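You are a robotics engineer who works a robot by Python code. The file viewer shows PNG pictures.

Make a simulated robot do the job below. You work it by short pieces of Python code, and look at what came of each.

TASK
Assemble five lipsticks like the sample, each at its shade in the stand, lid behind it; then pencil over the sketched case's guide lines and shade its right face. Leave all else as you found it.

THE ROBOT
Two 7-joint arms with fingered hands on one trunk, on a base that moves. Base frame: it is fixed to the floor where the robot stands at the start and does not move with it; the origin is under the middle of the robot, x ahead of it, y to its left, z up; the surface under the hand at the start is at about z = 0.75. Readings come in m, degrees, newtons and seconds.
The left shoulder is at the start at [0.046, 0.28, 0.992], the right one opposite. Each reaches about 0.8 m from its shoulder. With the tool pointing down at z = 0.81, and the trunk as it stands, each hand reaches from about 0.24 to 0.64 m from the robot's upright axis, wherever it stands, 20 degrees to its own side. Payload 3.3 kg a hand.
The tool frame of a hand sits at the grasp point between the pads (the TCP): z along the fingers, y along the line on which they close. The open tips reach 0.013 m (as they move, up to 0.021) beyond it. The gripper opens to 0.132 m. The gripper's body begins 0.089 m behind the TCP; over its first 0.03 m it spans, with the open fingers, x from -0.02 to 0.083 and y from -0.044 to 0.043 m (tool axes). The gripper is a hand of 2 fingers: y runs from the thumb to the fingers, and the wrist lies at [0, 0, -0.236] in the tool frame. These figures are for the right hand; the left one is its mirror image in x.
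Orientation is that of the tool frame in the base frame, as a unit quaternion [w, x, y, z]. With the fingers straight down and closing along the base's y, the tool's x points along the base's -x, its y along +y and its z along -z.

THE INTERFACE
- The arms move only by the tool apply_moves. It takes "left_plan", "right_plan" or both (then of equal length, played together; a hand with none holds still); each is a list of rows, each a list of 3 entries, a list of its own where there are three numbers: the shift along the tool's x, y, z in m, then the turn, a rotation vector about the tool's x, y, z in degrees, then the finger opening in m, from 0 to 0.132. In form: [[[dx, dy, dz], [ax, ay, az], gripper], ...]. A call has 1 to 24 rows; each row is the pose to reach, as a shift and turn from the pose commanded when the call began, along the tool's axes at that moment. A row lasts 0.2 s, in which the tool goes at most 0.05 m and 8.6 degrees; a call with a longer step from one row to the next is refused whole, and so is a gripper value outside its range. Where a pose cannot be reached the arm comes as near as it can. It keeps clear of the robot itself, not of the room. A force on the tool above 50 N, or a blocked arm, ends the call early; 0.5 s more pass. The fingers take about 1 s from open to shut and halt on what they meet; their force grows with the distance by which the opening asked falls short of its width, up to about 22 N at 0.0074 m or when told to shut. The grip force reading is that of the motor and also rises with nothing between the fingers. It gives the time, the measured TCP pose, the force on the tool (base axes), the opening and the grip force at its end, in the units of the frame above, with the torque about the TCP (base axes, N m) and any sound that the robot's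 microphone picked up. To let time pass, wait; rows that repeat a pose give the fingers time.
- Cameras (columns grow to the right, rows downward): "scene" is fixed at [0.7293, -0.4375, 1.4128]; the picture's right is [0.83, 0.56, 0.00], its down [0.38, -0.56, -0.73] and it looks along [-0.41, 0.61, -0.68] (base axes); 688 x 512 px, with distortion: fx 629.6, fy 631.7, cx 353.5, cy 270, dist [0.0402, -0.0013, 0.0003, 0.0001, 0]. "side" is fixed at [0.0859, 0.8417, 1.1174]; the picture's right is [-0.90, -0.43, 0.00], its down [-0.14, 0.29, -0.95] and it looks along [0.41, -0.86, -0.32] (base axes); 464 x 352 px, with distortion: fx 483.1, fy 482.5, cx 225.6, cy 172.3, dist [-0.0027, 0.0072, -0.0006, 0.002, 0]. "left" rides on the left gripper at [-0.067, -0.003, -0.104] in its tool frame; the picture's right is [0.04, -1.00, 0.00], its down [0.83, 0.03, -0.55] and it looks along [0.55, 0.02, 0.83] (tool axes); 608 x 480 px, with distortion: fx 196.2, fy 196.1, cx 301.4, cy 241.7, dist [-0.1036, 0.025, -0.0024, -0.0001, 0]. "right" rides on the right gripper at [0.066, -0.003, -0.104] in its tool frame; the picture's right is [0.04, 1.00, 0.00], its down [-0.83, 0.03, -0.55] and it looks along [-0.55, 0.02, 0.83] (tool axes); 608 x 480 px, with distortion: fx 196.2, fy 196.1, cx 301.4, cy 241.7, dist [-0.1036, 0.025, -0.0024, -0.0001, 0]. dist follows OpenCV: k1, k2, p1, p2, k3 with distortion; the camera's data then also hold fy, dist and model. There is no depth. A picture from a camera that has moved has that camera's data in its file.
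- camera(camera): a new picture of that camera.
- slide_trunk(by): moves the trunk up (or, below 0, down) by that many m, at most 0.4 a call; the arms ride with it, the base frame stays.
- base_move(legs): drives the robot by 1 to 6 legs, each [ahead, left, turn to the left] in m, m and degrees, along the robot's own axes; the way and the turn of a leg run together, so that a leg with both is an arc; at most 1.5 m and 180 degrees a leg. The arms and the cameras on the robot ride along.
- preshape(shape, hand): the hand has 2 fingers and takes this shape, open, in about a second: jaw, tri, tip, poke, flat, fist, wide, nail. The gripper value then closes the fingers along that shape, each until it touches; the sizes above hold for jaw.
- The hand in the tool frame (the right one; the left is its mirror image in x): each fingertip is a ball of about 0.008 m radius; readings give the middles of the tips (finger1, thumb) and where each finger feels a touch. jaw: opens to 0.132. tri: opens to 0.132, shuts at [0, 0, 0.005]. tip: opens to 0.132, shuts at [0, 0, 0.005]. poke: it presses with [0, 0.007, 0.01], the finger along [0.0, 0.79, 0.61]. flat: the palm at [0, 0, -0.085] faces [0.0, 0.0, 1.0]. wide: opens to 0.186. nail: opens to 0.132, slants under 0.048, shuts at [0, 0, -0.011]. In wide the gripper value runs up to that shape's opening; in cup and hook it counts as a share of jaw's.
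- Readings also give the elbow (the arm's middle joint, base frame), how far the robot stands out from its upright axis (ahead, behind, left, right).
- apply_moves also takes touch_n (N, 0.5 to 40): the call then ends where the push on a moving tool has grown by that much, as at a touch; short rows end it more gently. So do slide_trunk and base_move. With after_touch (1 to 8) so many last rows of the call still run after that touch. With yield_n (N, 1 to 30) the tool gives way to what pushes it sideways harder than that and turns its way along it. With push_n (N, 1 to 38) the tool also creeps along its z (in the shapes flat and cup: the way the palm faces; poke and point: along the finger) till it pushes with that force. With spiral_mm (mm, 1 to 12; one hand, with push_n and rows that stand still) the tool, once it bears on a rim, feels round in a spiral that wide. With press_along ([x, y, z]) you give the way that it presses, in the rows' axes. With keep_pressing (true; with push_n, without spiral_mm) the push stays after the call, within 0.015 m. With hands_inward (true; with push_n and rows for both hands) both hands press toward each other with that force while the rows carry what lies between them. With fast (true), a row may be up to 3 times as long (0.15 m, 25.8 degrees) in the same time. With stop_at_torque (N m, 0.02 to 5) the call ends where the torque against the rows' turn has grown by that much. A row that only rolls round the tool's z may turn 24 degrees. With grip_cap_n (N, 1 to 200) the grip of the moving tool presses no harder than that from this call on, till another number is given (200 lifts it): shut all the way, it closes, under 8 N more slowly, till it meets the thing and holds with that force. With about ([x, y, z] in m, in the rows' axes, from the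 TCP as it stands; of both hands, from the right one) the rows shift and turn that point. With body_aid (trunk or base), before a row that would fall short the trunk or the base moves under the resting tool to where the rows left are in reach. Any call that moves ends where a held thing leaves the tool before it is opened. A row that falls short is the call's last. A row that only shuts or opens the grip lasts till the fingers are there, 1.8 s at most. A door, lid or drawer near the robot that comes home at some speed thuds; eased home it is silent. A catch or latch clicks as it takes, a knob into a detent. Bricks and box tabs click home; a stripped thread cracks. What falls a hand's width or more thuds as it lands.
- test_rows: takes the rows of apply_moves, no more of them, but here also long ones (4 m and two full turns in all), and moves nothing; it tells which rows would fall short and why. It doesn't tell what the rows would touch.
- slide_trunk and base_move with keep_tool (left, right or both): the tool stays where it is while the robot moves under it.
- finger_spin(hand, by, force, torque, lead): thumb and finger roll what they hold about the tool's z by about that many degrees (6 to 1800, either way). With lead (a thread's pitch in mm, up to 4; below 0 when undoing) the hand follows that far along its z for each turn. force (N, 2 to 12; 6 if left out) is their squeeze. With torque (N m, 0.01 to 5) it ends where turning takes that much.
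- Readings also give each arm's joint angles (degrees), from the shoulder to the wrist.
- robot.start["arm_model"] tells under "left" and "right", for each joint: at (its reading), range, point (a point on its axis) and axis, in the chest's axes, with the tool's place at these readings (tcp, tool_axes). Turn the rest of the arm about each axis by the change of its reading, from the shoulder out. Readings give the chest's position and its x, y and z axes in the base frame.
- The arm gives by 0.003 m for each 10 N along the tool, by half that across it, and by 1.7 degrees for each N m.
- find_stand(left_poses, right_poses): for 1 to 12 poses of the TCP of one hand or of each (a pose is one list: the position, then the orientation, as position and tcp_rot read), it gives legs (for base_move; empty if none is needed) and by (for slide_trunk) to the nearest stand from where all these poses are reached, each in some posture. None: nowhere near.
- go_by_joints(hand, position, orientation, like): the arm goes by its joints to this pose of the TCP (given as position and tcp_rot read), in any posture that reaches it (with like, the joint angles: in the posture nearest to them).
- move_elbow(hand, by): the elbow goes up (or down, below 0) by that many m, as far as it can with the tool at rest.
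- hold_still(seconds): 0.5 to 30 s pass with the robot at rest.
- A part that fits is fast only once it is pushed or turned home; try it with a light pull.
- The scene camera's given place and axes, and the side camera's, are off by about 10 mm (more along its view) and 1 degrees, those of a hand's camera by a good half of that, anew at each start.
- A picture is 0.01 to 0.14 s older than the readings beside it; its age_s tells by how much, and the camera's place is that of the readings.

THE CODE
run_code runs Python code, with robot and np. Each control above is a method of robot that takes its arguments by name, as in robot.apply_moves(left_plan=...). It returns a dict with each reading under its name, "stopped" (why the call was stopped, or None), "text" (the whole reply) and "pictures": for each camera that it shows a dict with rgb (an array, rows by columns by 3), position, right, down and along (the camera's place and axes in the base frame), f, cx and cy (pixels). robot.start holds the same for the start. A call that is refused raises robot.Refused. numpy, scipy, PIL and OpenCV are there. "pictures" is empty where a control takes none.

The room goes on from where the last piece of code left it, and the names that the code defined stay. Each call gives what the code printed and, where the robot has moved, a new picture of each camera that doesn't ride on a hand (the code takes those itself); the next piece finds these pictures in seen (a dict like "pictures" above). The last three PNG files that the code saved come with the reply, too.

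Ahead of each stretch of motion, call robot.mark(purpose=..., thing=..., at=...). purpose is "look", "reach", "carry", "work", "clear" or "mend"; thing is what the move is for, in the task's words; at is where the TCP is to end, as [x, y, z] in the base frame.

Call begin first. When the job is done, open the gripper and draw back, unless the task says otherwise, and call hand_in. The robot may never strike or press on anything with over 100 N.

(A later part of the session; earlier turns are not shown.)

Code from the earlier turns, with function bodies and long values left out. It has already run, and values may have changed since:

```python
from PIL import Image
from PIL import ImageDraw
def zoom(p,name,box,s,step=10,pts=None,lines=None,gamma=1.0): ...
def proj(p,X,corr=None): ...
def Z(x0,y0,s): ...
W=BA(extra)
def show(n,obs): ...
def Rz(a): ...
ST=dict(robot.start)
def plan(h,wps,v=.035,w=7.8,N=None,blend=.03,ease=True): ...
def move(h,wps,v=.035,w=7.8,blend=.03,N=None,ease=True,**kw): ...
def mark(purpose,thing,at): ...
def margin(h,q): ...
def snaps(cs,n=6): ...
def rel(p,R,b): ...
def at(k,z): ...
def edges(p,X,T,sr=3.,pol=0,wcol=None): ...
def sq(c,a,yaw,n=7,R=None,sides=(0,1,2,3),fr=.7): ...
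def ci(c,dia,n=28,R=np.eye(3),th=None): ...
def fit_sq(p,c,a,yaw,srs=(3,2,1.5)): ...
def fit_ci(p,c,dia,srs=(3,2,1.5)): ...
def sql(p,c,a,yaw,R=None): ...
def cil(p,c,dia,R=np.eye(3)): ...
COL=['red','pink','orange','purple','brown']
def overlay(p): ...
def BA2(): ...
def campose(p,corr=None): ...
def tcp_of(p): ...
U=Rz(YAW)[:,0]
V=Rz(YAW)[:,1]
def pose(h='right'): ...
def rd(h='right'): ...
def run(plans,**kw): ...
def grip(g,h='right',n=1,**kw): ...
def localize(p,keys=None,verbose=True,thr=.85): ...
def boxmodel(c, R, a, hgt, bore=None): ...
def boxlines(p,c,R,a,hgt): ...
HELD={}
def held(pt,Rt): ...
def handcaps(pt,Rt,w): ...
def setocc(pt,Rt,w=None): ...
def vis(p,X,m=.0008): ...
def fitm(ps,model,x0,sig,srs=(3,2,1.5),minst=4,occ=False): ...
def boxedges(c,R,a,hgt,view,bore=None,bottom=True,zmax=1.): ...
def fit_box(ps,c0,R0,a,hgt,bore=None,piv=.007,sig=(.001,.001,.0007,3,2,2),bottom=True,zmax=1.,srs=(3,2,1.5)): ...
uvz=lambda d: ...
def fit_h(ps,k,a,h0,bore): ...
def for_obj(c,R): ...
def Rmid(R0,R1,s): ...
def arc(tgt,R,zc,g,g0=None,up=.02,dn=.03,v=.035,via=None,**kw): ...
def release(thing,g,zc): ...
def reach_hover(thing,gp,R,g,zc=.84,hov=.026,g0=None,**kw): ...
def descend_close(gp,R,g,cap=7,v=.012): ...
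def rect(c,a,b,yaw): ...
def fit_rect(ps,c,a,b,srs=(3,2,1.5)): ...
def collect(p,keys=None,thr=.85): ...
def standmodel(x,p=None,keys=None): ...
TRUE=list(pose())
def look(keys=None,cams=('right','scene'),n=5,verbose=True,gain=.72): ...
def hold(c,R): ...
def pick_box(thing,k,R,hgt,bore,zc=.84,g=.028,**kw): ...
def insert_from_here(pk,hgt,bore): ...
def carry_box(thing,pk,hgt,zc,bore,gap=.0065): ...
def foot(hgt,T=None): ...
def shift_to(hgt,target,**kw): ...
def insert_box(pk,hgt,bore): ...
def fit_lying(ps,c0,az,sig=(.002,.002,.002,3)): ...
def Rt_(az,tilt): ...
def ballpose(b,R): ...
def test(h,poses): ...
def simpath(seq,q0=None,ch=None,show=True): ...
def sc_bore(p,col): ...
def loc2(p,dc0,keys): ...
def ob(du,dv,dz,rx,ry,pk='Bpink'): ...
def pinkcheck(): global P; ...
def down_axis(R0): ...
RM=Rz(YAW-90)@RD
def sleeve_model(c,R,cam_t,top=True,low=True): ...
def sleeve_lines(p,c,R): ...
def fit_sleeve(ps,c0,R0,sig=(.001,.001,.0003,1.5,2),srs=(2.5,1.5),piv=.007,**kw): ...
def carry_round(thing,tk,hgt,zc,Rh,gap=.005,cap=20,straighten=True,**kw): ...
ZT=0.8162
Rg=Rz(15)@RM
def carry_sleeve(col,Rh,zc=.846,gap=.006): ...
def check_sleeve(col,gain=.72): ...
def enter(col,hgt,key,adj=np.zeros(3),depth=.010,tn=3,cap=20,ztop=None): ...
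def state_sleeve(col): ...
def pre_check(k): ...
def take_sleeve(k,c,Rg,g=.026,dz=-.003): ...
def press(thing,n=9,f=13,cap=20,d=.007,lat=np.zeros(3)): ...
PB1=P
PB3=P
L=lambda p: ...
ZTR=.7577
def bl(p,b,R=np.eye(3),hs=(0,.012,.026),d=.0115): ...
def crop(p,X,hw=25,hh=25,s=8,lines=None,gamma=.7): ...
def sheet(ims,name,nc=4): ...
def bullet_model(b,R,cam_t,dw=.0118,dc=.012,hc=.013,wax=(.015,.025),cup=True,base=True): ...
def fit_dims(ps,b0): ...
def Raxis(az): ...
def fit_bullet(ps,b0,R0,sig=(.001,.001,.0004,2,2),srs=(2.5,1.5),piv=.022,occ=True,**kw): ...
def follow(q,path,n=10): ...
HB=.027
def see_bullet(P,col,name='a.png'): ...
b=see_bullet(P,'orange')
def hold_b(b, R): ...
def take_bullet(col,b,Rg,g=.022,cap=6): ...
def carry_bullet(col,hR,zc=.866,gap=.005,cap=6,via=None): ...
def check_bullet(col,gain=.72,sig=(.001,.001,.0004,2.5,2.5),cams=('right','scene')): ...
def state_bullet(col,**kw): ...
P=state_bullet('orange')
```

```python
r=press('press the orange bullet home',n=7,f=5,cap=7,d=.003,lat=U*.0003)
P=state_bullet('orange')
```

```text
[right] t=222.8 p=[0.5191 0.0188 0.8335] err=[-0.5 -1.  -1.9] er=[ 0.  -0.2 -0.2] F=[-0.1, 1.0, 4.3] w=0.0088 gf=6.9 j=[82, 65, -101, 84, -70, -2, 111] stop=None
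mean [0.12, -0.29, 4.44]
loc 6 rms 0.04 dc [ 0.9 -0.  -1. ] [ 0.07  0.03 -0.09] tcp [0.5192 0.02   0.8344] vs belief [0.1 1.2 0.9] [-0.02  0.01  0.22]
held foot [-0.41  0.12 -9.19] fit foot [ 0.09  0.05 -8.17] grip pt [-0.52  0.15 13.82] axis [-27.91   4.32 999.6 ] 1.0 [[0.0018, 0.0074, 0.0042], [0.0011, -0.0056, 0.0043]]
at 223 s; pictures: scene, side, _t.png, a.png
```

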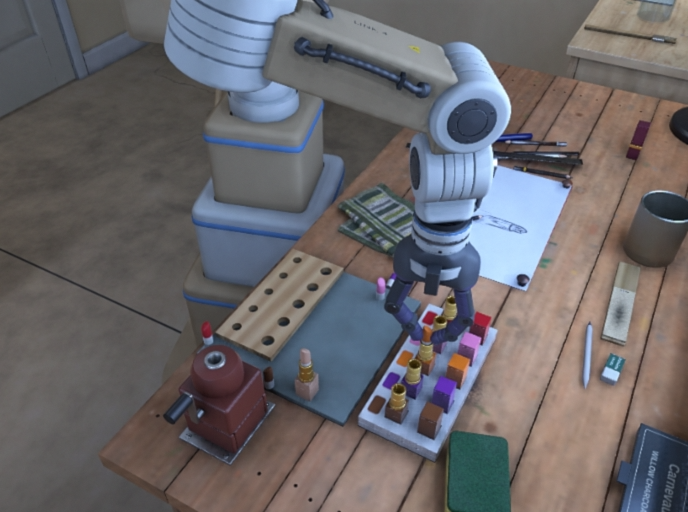

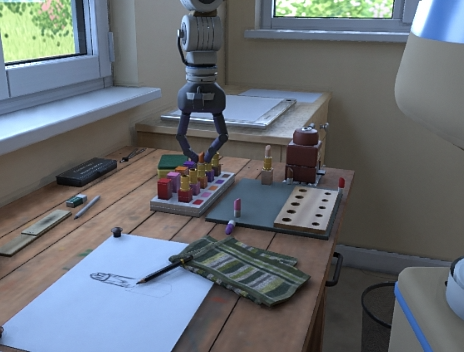

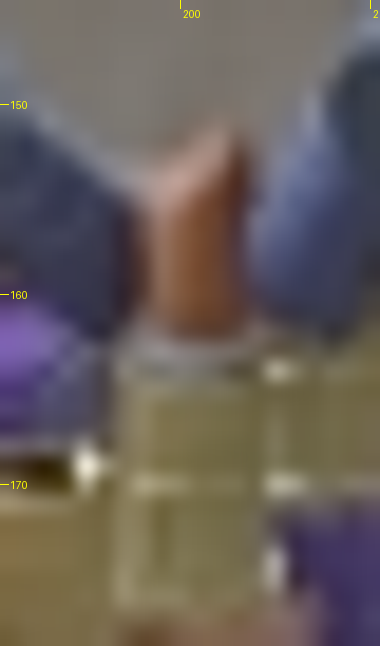

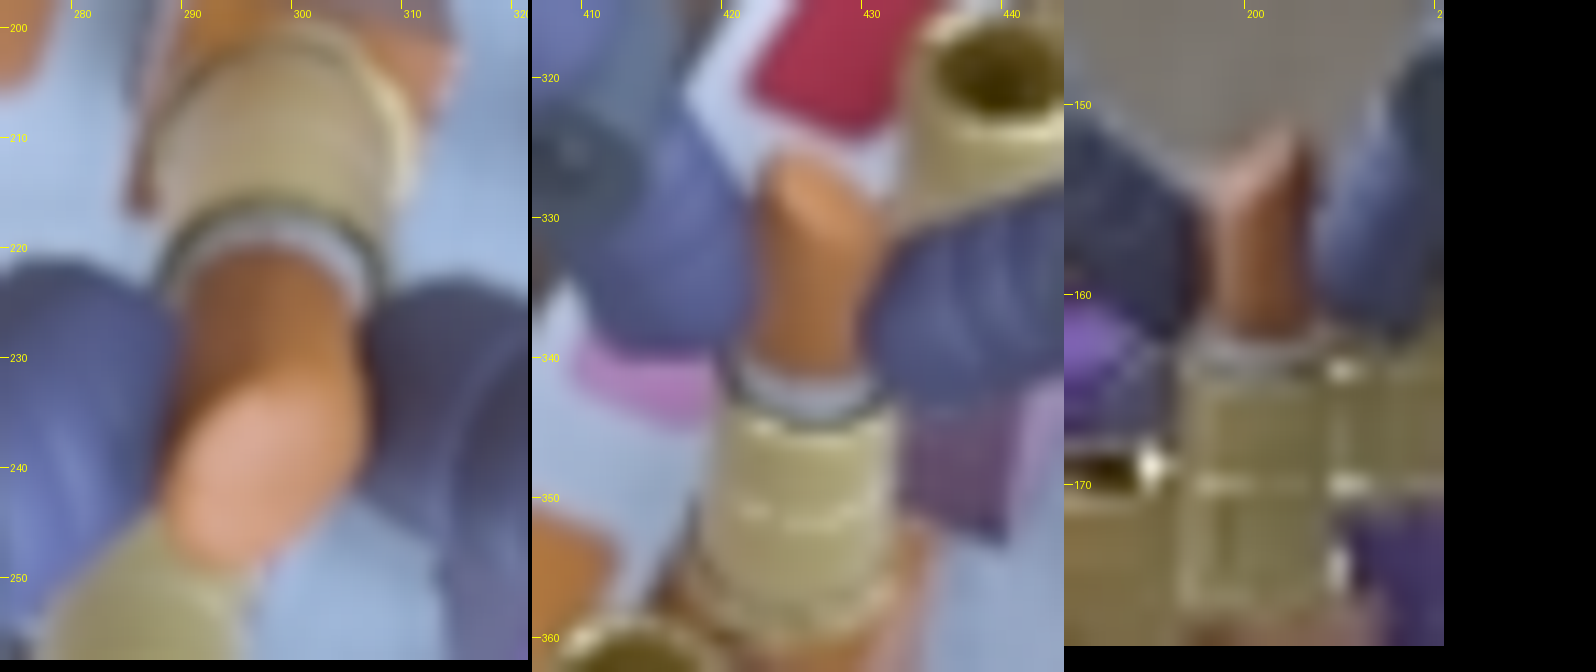

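```python
PS=snaps(('scene','side'),16)
S0=np.array([.418,-.089,ZT])
ims=[crop(PS['scene'],S0+[0,0,.002],16,24,18),crop(PS['scene'],W['Torange']+[0,0,.002],16,24,18)]
sheet(ims,'a.png')
ims=[crop(PS['side'],S0+[0,0,.002],10,20,22),crop(PS['side'],W['Torange']+[0,0,.002],10,20,22)]
sheet(ims,'b.png')
for n,X in(('sample',S0),('orange',W['Torange'])):
    for c in('scene','side'):
        print(n,c,proj(PS[c],X)[0].round(1),(proj(PS[c],X+[0,0,.01])-proj(PS[c],X))[0].round(2))
```

```text
sample scene [305.  361.5] [-0.32 -5.43]
sample side [267.3 156.4] [ 0.18 -4.53]
orange scene [426.2 341.1] [ 0.77 -5.43]
orange side [200.7 163.9] [-0.03 -4.75]
at 223 s; pictures: a.png, _t.png, b.png
```

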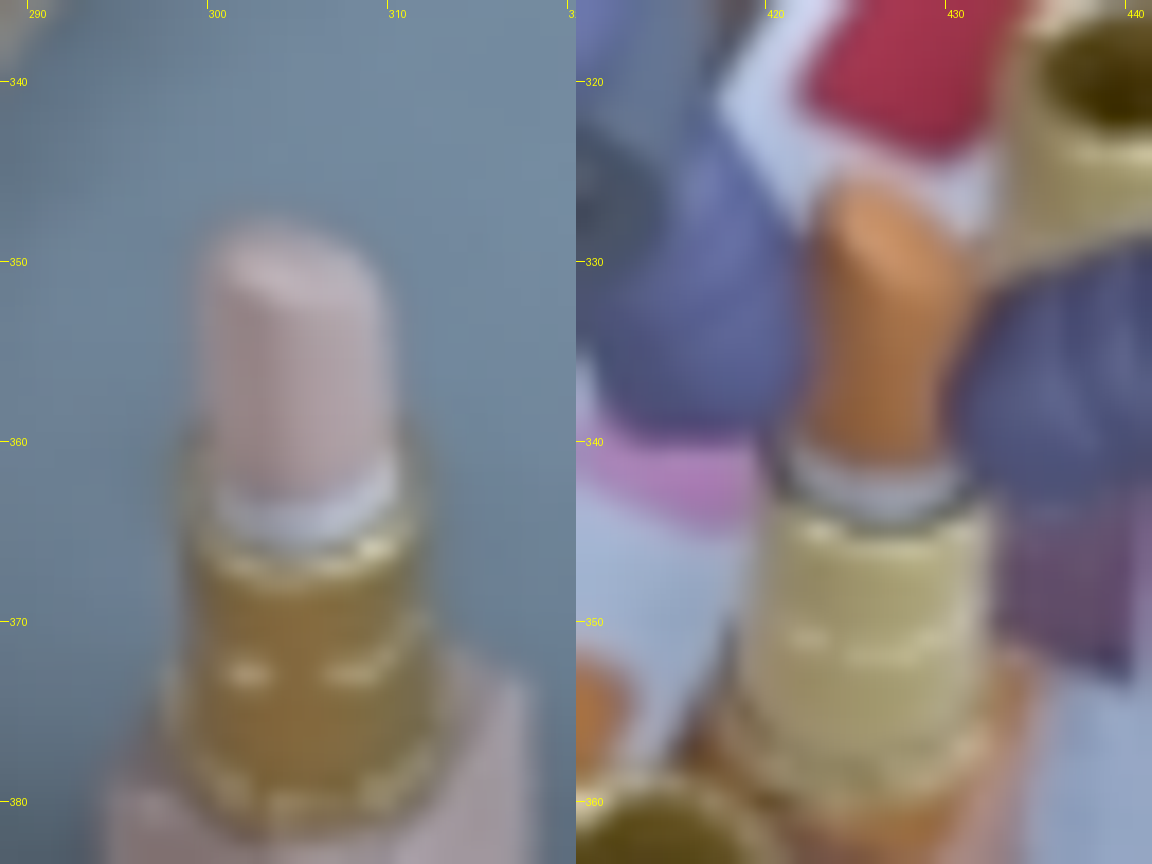

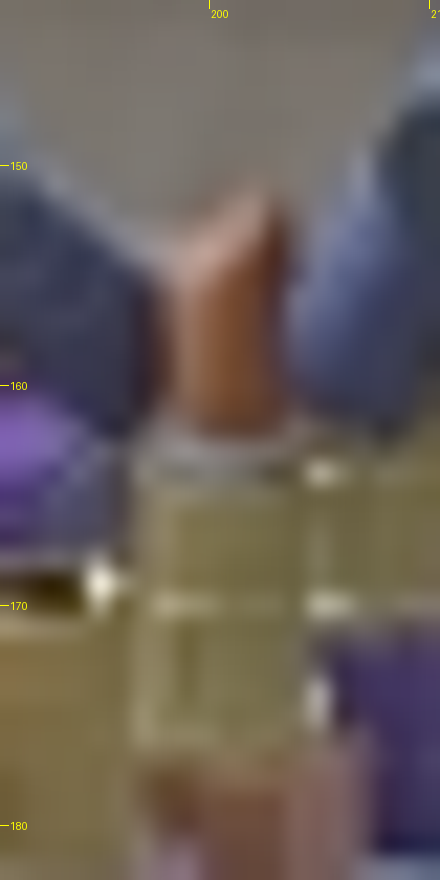

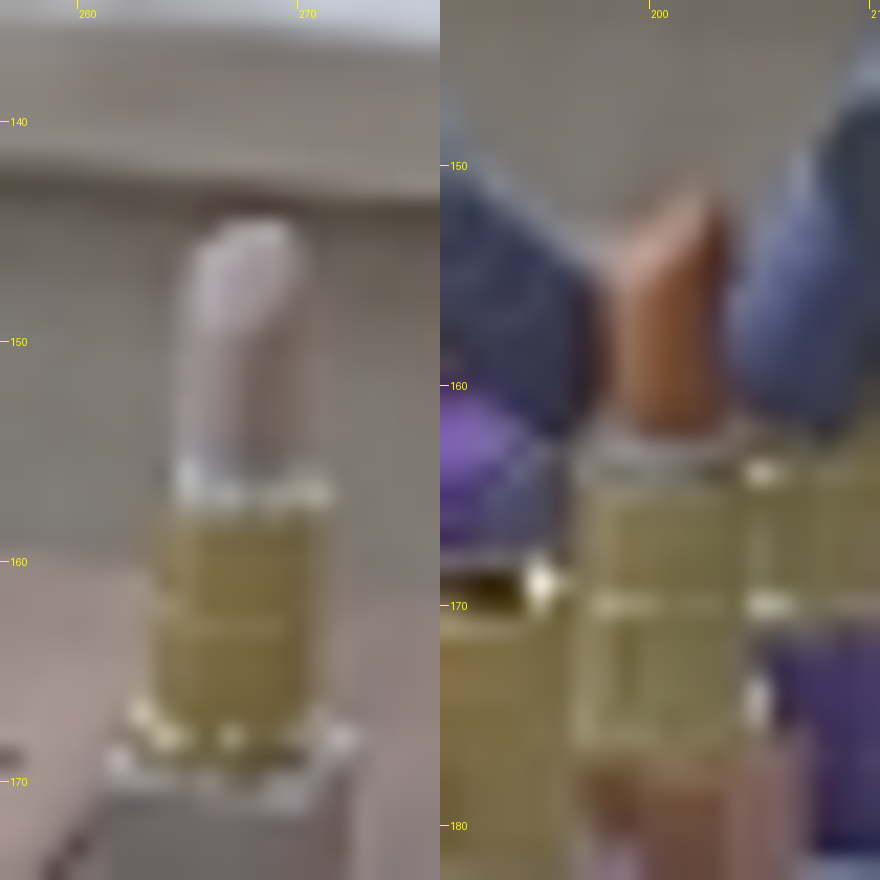

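```python
r=press('press the orange bullet home',n=7,f=8.5,cap=10,d=.002)
P=state_bullet('orange')
```

```text
[right] t=224.4 p=[0.5182 0.0207 0.8333] err=[-1.   1.1 -0.9] er=[ 0.1 -0.1 -0.2] F=[1.8, -0.3, 7.8] w=0.0082 gf=9.9 j=[82, 65, -101, 84, -70, -2, 111] stop=None
mean [0.52, -0.4, 7.81]
loc 6 rms 0.05 dc [ 1.1 -0.2 -0.8] [ 0.07  0.05 -0.02] tcp [0.5195 0.0205 0.8335] vs belief [ 1.3 -0.2  0.2] [-0.02  0.03  0.2 ]
held foot [ -0.02   0.71 -10.09] fit foot [ 0.23  0.78 -8.46] grip pt [-0.3   0.8  13.54] axis [-24.45   0.64 999.7 ] 1.0 [[0.0009, 0.0058, 0.0059], [0.0012, -0.0053, 0.0036]]
at 224 s; pictures: scene, side, _t.png, a.png
```

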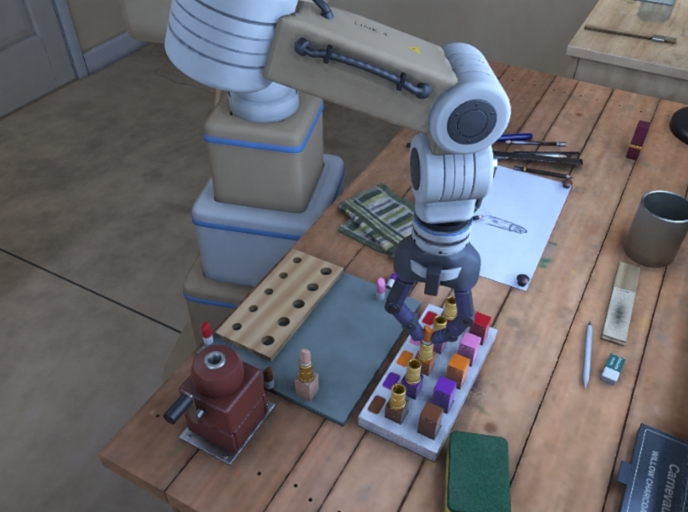

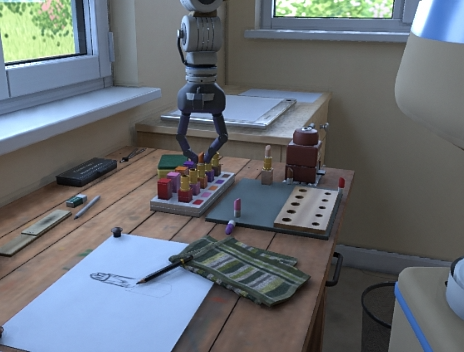

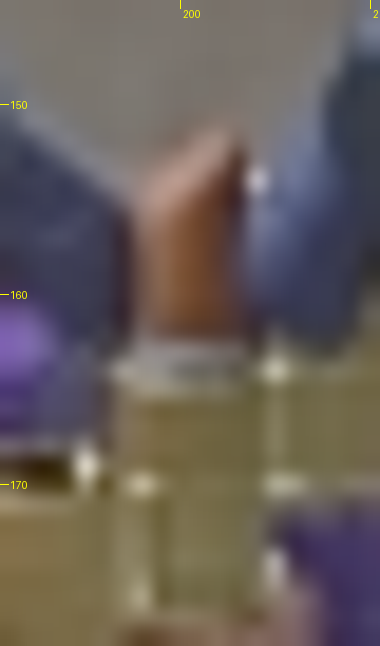

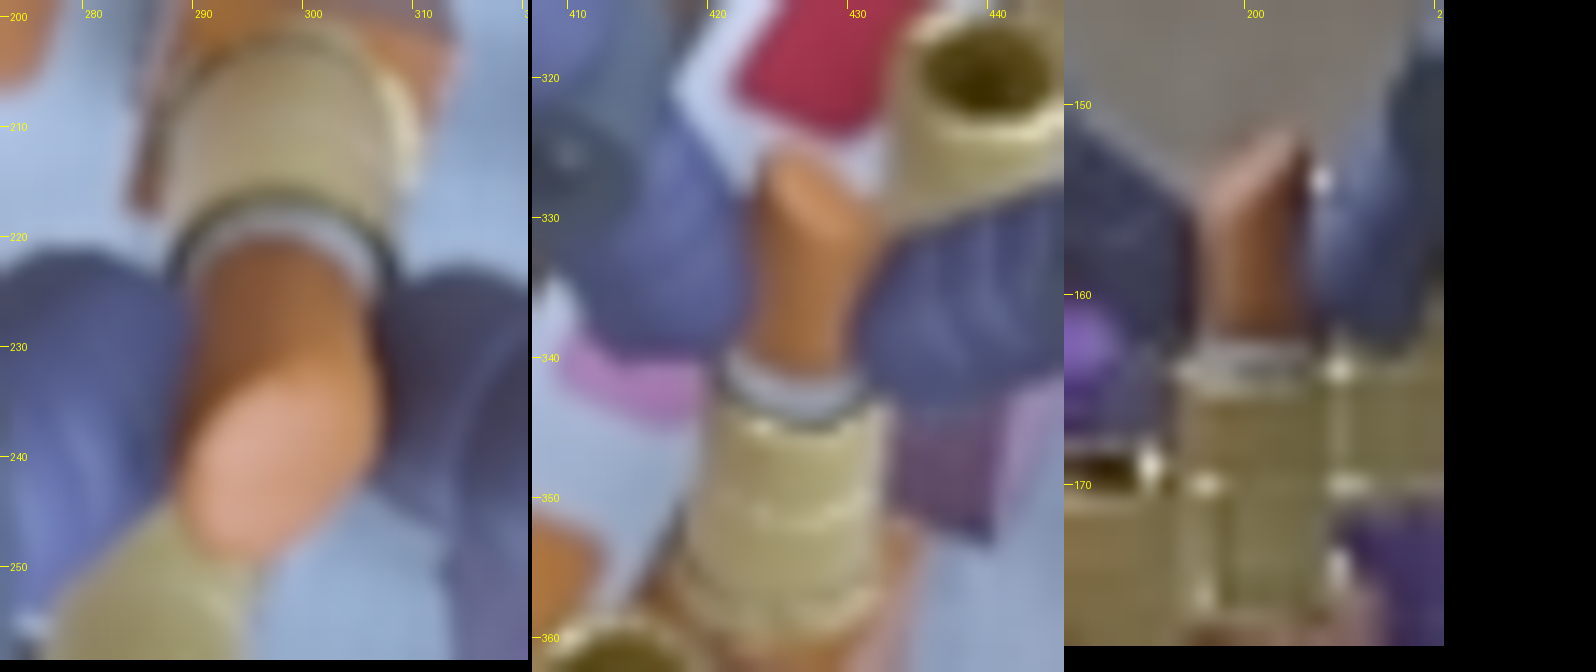

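```python
from scipy.ndimage import map_coordinates
PS=snaps(('scene','side'),24)
def profile(p,X0,r,hs,half=.5):
    t=campose(p)[1]; a0=np.arctan2(*(t-X0)[[1,0]]); out=[]
    for h in hs:
        pts=ci(X0+[0,0,h],2*r,th=a0+np.linspace(-half,half,7))[0]; uv=proj(p,pts)
        out.append([map_coordinates(p['f32'][...,k],[uv[:,1],uv[:,0]],order=3).mean() for k in range(3)])
    return np.array(out)
hs=np.arange(-.032,.0121,.0005)
b,R,x,g=fit_bullet([PS['scene'],PS['side']],np.array([.418,-.089,ZT-.009]),np.eye(3),sig=(.001,.001,.002,.1,.1),cup=False,base=False,occ=False); print('sample',b,g)
S0=np.r_[b[:2],ZT]; O0=W['Torange']+V*.0007
im=Image.new('RGB',(1400,800),'white'); d=ImageDraw.Draw(im)
for row_,cam in enumerate(('scene','side')):
    for X0,dash in((S0,0),(O0,1)):
        pr=profile(PS[cam],X0,.007,hs)
        for k,cn in enumerate(((255,0,0),(0,160,0),(0,0,255))):
            pts=[(50+(h+.032)*30000,row_*400+390-v*1.6) for h,v in zip(hs,pr[:,k])]
            if dash:
                for q in pts: d.ellipse([q[0]-3,q[1]-3,q[0]+3,q[1]+3],fill=cn)
            d.line(pts,fill=cn)
for h in range(-32,13,2): d.line([(50+(h+32)*30,0),(50+(h+32)*30,800)],fill=(220,220,220)); d.text((52+(h+32)*30,0),str(h),fill=0)
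im.save('a.png')
```

```text
sample [ 0.4179 -0.0883  0.8054] 0.9545454545454546
at 224 s; pictures: a.png
```

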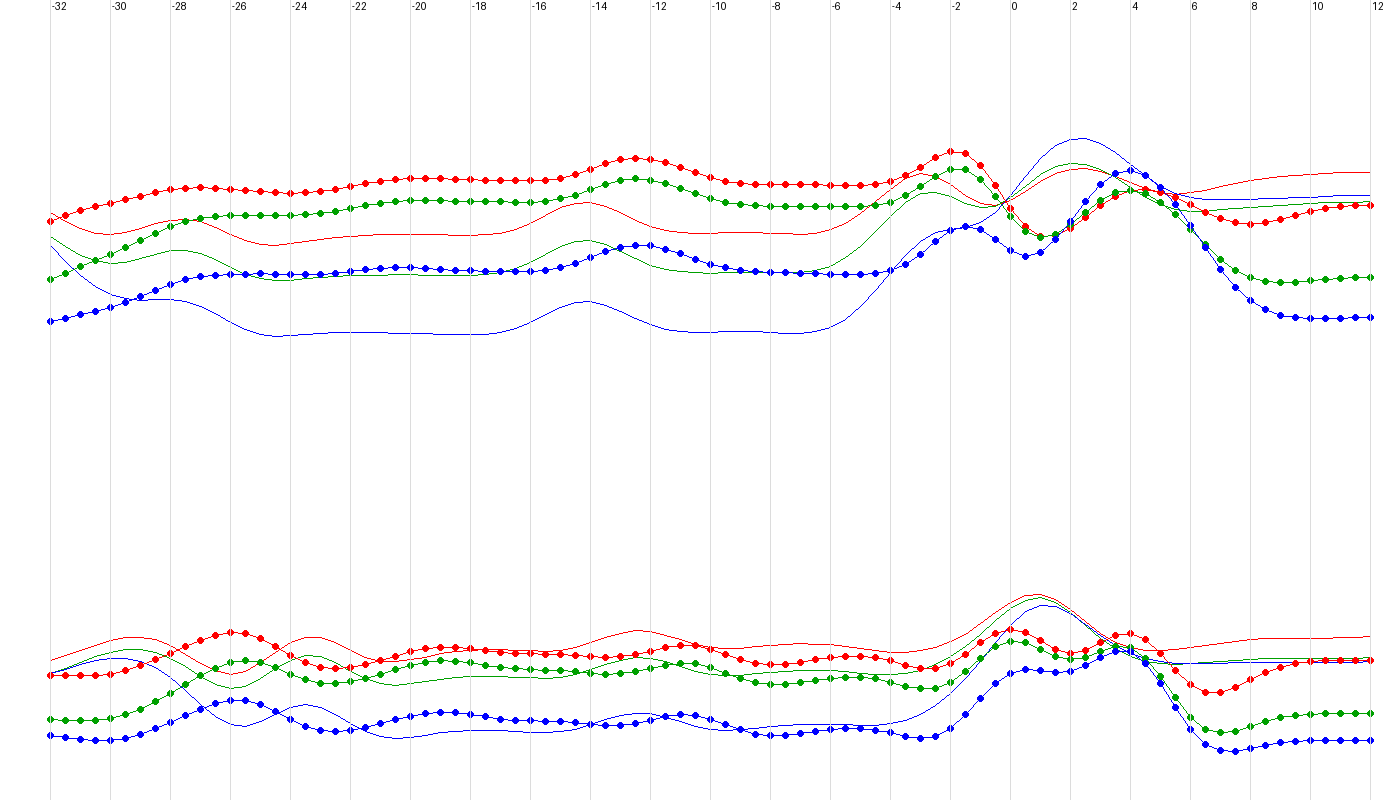

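```python
zoom(PB3['right'],'a.png',(200,200,400,380),6,gamma=.7)
zoom(PB1['right'],'b.png',(220,220,400,390),6,gamma=.7)
zoom(PS['scene'],'c.png',(170,320,330,470),7,gamma=.7)
```

```text
at 224 s; pictures: a.png, b.png, c.png
```

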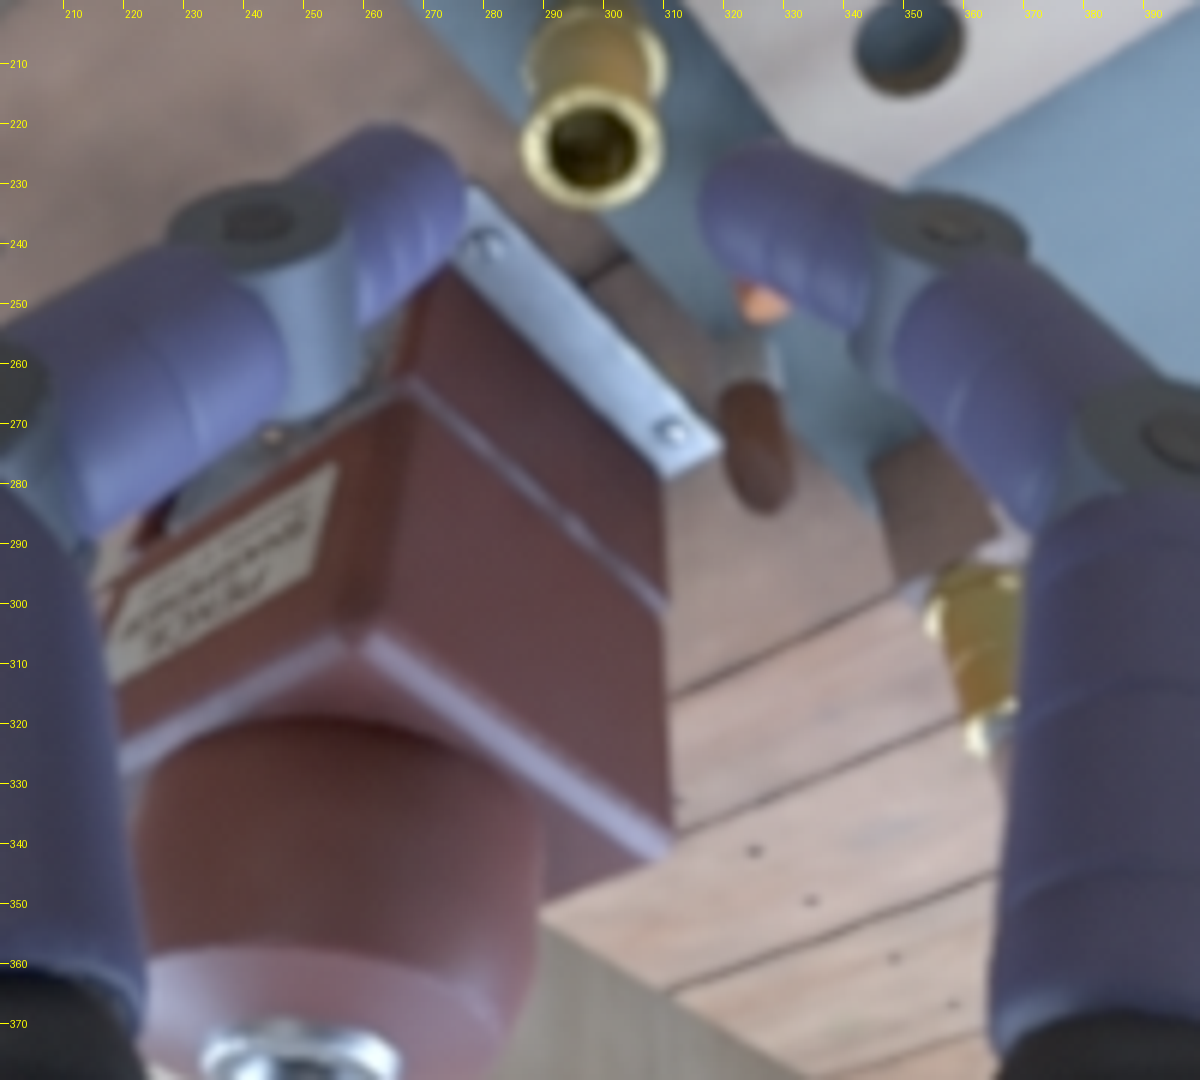

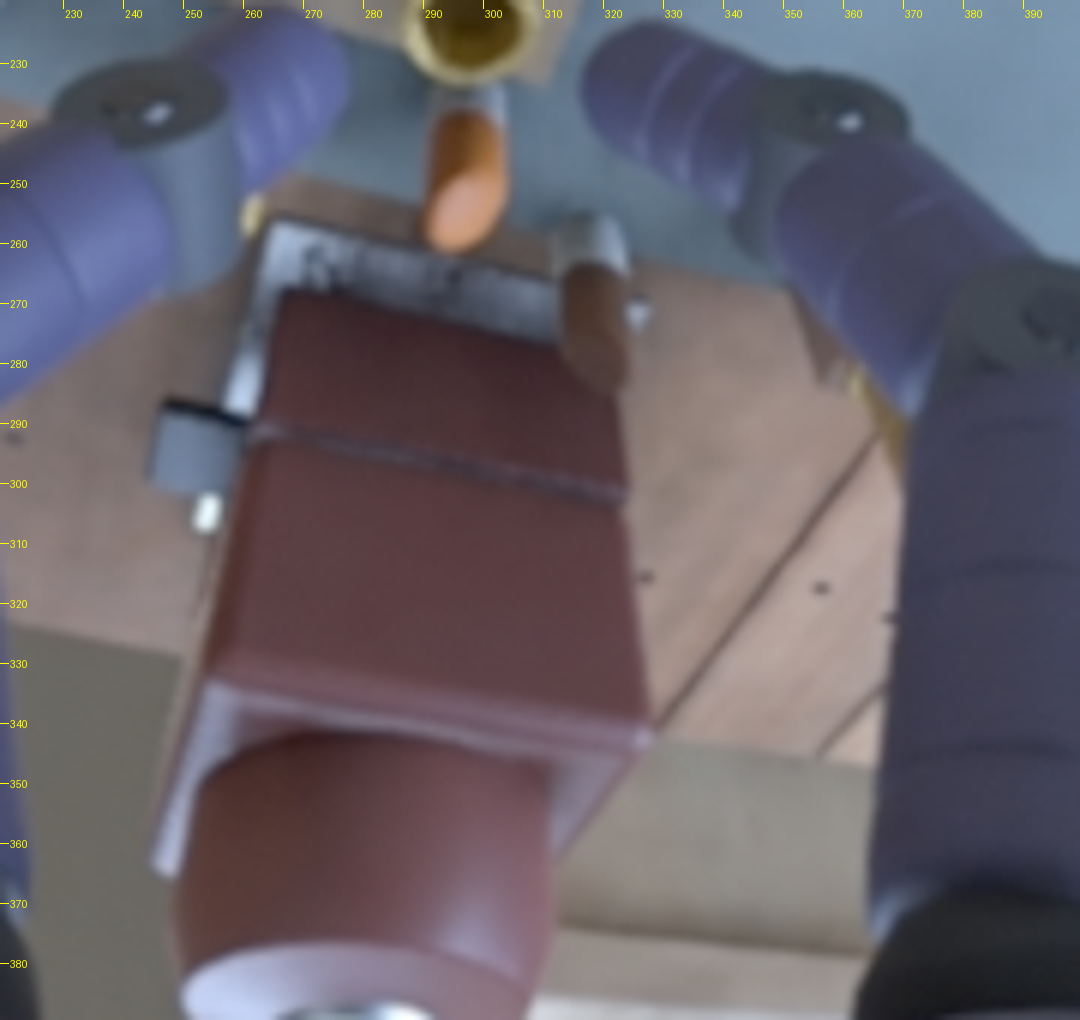

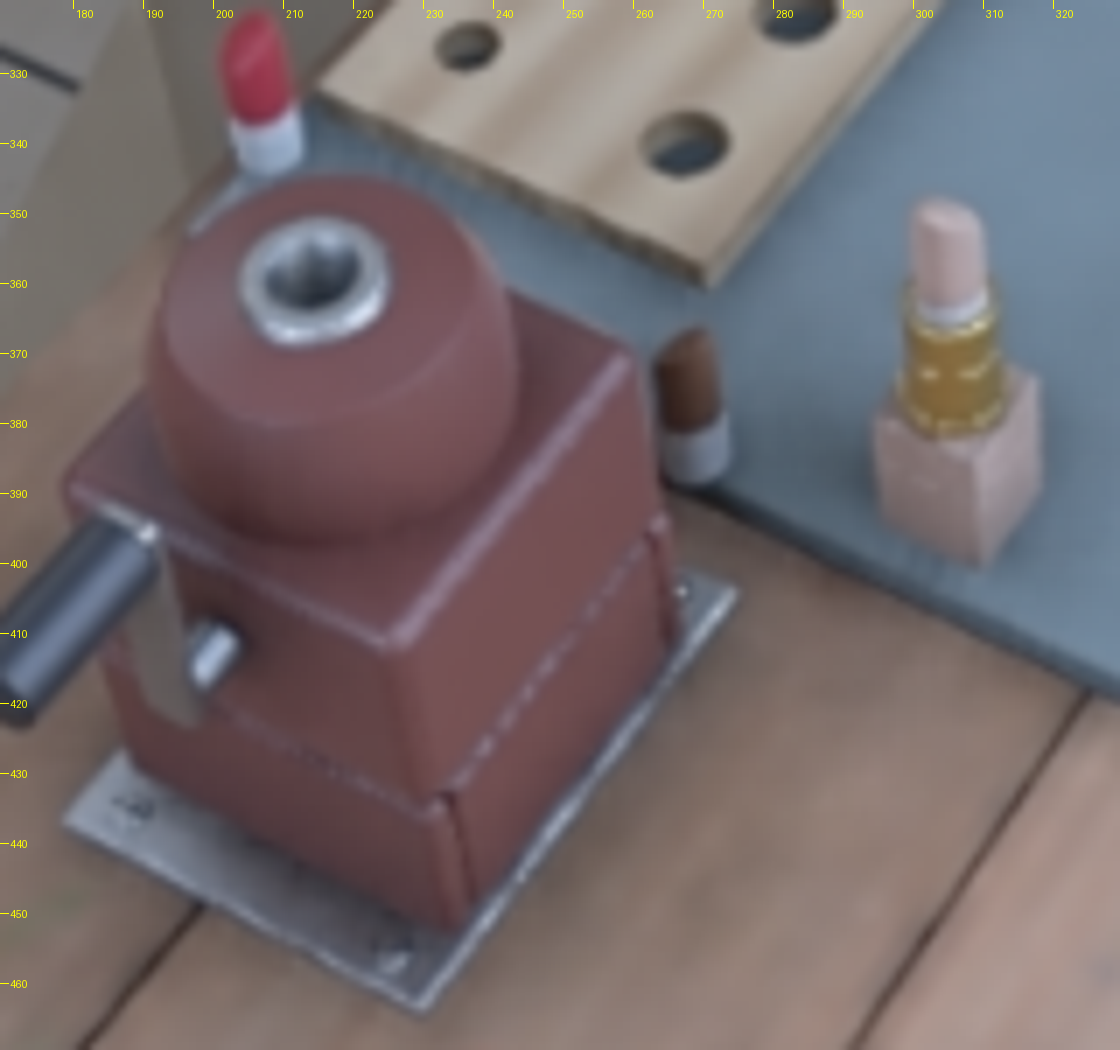

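```python
za=Z(200,200,6); zb=Z(220,220,6); zc_=Z(170,320,7)
A1=show('far corner',[(PB3['right'],za(672,850)),(PB1['right'],zb(648,735)),(PS['scene'],zc_(632,350))])
A0=show('near corner',[(PB3['right'],za(355,635)),(PB1['right'],zb(208,682))])
def clear_pts(pt,Rt,w,pts):
    C,B=handcaps(pt,Rt,w); out=[]
    for cap in C:
        a,b_,r=cap; d=b_-a; t=np.clip((pts-a)@d/(d@d),0,1); out.append((np.linalg.norm(pts-a-t[:,None]*d,axis=1)-r).min())
    return min(out)
sh=np.array([A0+(A1-A0)*s-[0,0,h] for s in np.linspace(0,1,15) for h in np.linspace(0,.07,15)])
sm=np.array([[S0[0]+r*np.cos(t),S0[1]+r*np.sin(t),z] for z,r in((.78,.014),(.789,.014),(.795,.009),(.805,.009),(.816,.008),(.825,.006),(.835,.006),(.843,.005)) for t in np.linspace(0,6.28,16)])
for dy in(-30,-25,-20,-15,-10,-5):
    print(dy,[round(min(clear_pts(W['bbrown']+[0,0,HB+h],Rz(dy)@RM,.021,o) for h in(0,.015,.03,.05))*1000,1) for o in(sh,sm)])
```

```text
far corner [ 0.3918 -0.137   0.8321] [array([-0.1, -0.6]), array([0.1, 0.6]), array([ 0.2, -0. ])]
near corner [ 0.3284 -0.1432  0.8354] [array([ 0. , -0.1]), array([0. , 0.1])]
-30 [np.float64(9.1), np.float64(12.0)]
-25 [np.float64(12.0), np.float64(9.0)]
-20 [np.float64(14.6), np.float64(6.0)]
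-15 [np.float64(16.6), np.float64(3.1)]
-10 [np.float64(18.6), np.float64(0.2)]
-5 [np.float64(20.4), np.float64(-2.6)]
at 224 s; pictures: none, as the robot has not moved
```

```python
Rb=Rz(-28)@RM
gp=W['bbrown']+[0,0,HB]; p0,R0=pose()
b,R,x,g=fit_bullet([PS['scene']],W['bbrown'],np.eye(3),sig=(.001,.001,.0001,.1,.1),occ=False); print(uvz(b-W['bbrown']),g)
t=test('right',[(np.r_[p0[:2],.874],R0),(np.r_[gp[:2],.874],Rb),(gp,Rb),(np.r_[gp[:2],.885],Rb),(at('Tbrown',.87),RM)]); print(t); assert 'every' in t
release('orange bullet',.020,.874)
mark('reach','brown bullet',gp)
arc(gp+[.001,0,.031],Rb,.876,.021,g0=.020,up=.018,dn=.025)
P=look()
b=see_bullet(P,'brown')
sheet([crop(P['scene'],W['Torange'],40,40,11)],'b.png')
```

```text
[ 0.04 -0.04  0.  ] 0.8409090909090909
every row is in reach
[right] t=226.3 p=[0.5184 0.0204 0.8348] err=[-0.7 -0.2  1.3] er=[-0.1  0.2 -0.1] F=[0.6, 0.1, -0.1] w=0.0201 gf=0.0 j=[82, 65, -101, 84, -71, -2, 111] stop=None
[right] t=228.7 p=[ 0.3753 -0.1098  0.8122] err=[ 1.5 -1.6 -3.5] er=[ 0.   0.2 -0.1] F=[-1.1, 0.0, 0.3] w=0.02 gf=0.1 j=[75, 98, -107, 108, -58, -8, 142] stop=None
loc 6 rms 0.07 dc [0.1 0.  0.4] [ 0.08 -0.08 -0.02] tcp [ 0.3747 -0.1112  0.8121] vs belief [ 1.  -3.  -3.6] [-0.07  0.25 -0.01]
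bullet [ 0.373  -0.1082  0.7577] [ 0.24 -0.07  0.01] 0.8571428571428571 in tool [ 2.2 -2.6 32.4]
at 229 s; pictures: scene, side, a.png, _t.png, b.png
```

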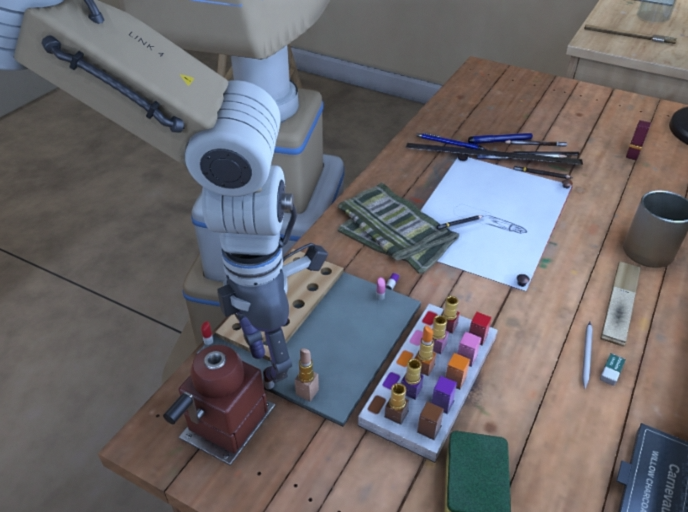

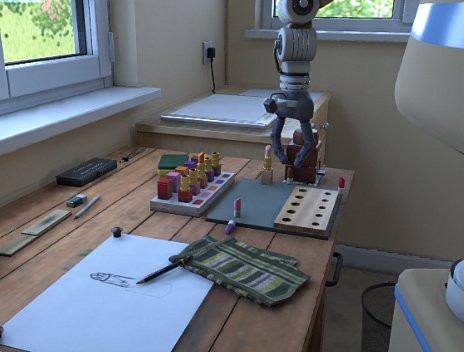

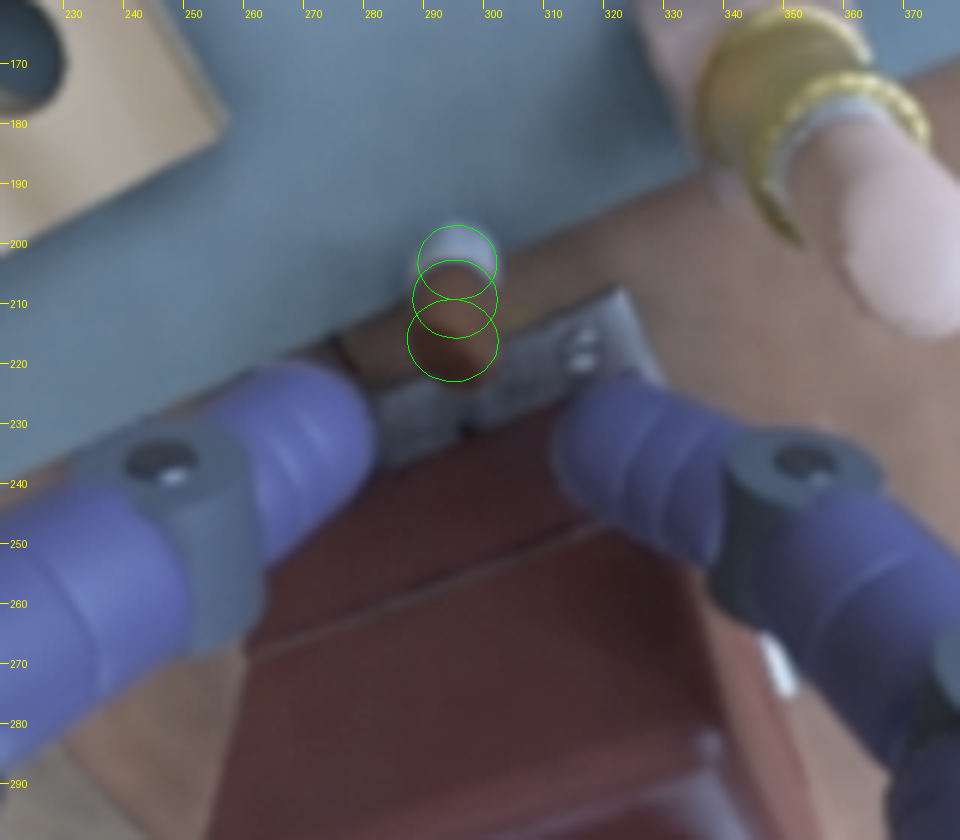

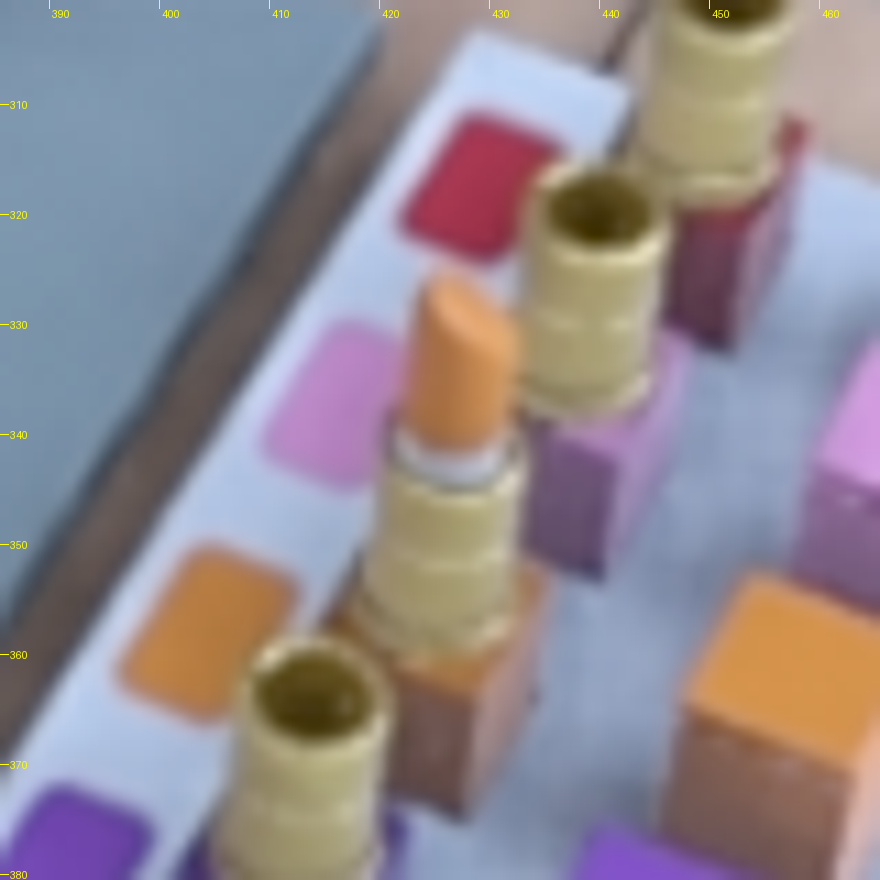

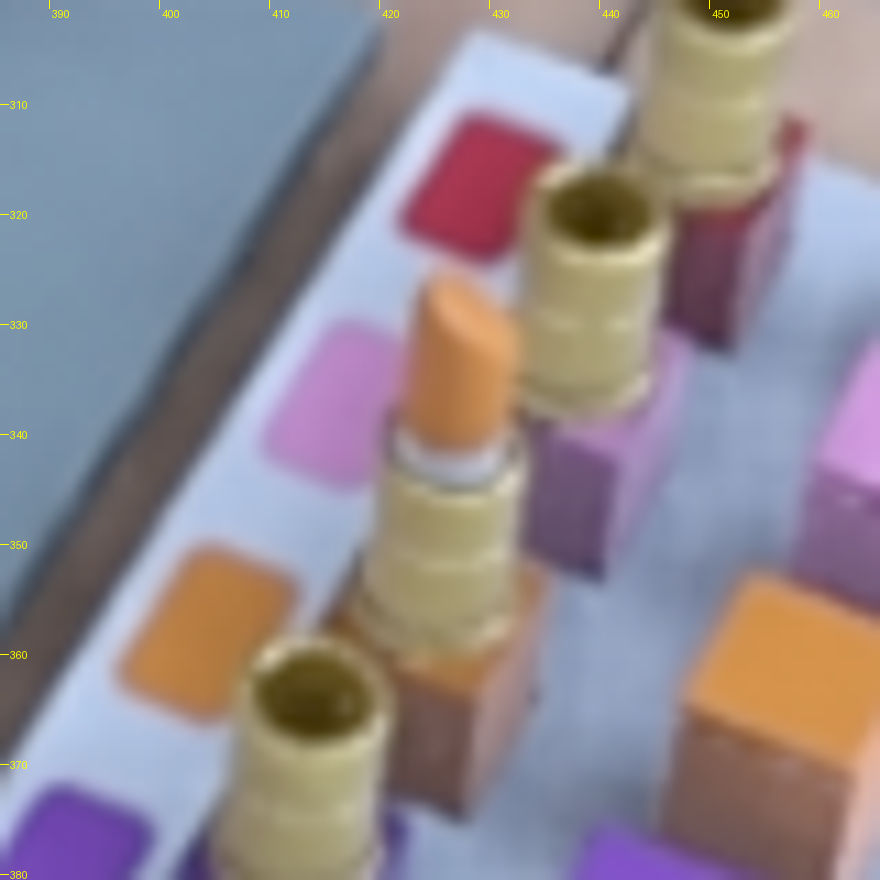

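```python
PSAMP=P
def take_bullet(col,b,Rg,g=.021,cap=6):
    gp=np.r_[b[:2],ZTR+HB]+Rg[:,1]*.0005
    pl=plan('right',[(gp+[0,0,.015],Rg,g,.008),(gp,Rg,g)],v=.012)
    run({'right':pl+[(gp,Rg,g),(gp,Rg,0.)]},grip_cap_n=cap)
    P=look(gain=.6)
    b2,R2,x,gd=fit_bullet([P['right'],P['scene']],b,np.eye(3),sig=(.001,.001,.0003,2,2)); print(uvz(b2-b),x[3:],gd)
    hold(b2,R2); print('grip pt in tool',(TRUE[1].T@(b2+R2[:,2]*.022-TRUE[0])*1000).round(1), ST['right_touch'])
    zoom(P['right'],'c.png',(262,190,332,270),10,lines=bl(P['right'],b2,R2,hs=(0,.0131,.026)),gamma=.7)
    return P
P=take_bullet('brown',b,Rb)
p=PSAMP['right']
bs,Rs_,x,g=fit_bullet([p,PS['scene']],np.array([.4179,-.0883,.806]),np.eye(3),sig=(.001,.001,.002,.1,.1),cup=False,base=False,occ=False); print('sample bullet',bs,g)
zoom(p,'a.png',(320,150,395,225),13,gamma=.8,lines=[cil(p,bs+[0,0,.0131],.0114),cil(p,bs+[0,0,.0085],.0125),cil(p,bs+[0,0,.0085],.016)])
```

```text
[right] t=230.9 p=[ 0.3736 -0.1095  0.7854] err=[ 0.1 -1.1  0.7] er=[-0.1  0.2  0.1] F=[0.4, -0.4, -0.2] w=0.0076 gf=5.7 j=[71, 95, -112, 105, -50, -9, 142] stop=None
loc 6 rms 0.1 dc [ 1.1  0.9 -0. ] [ 0.07  0.01 -0.12] tcp [ 0.3734 -0.1089  0.7843] vs belief [-0.1 -0.5 -0.4] [0.02 0.12 0.08]
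[-0.63 -0.03  0.02] [-0.4463  0.3619] 0.9666666666666667
grip pt in tool [ 0.4 -1.   4.6] [[0.0002, 0.0062, 0.005], [-0.0002, -0.0054, 0.0033]]
sample bullet [ 0.4181 -0.0888  0.8062] 0.8409090909090909
at 231 s; pictures: scene, side, c.png, a.png
```

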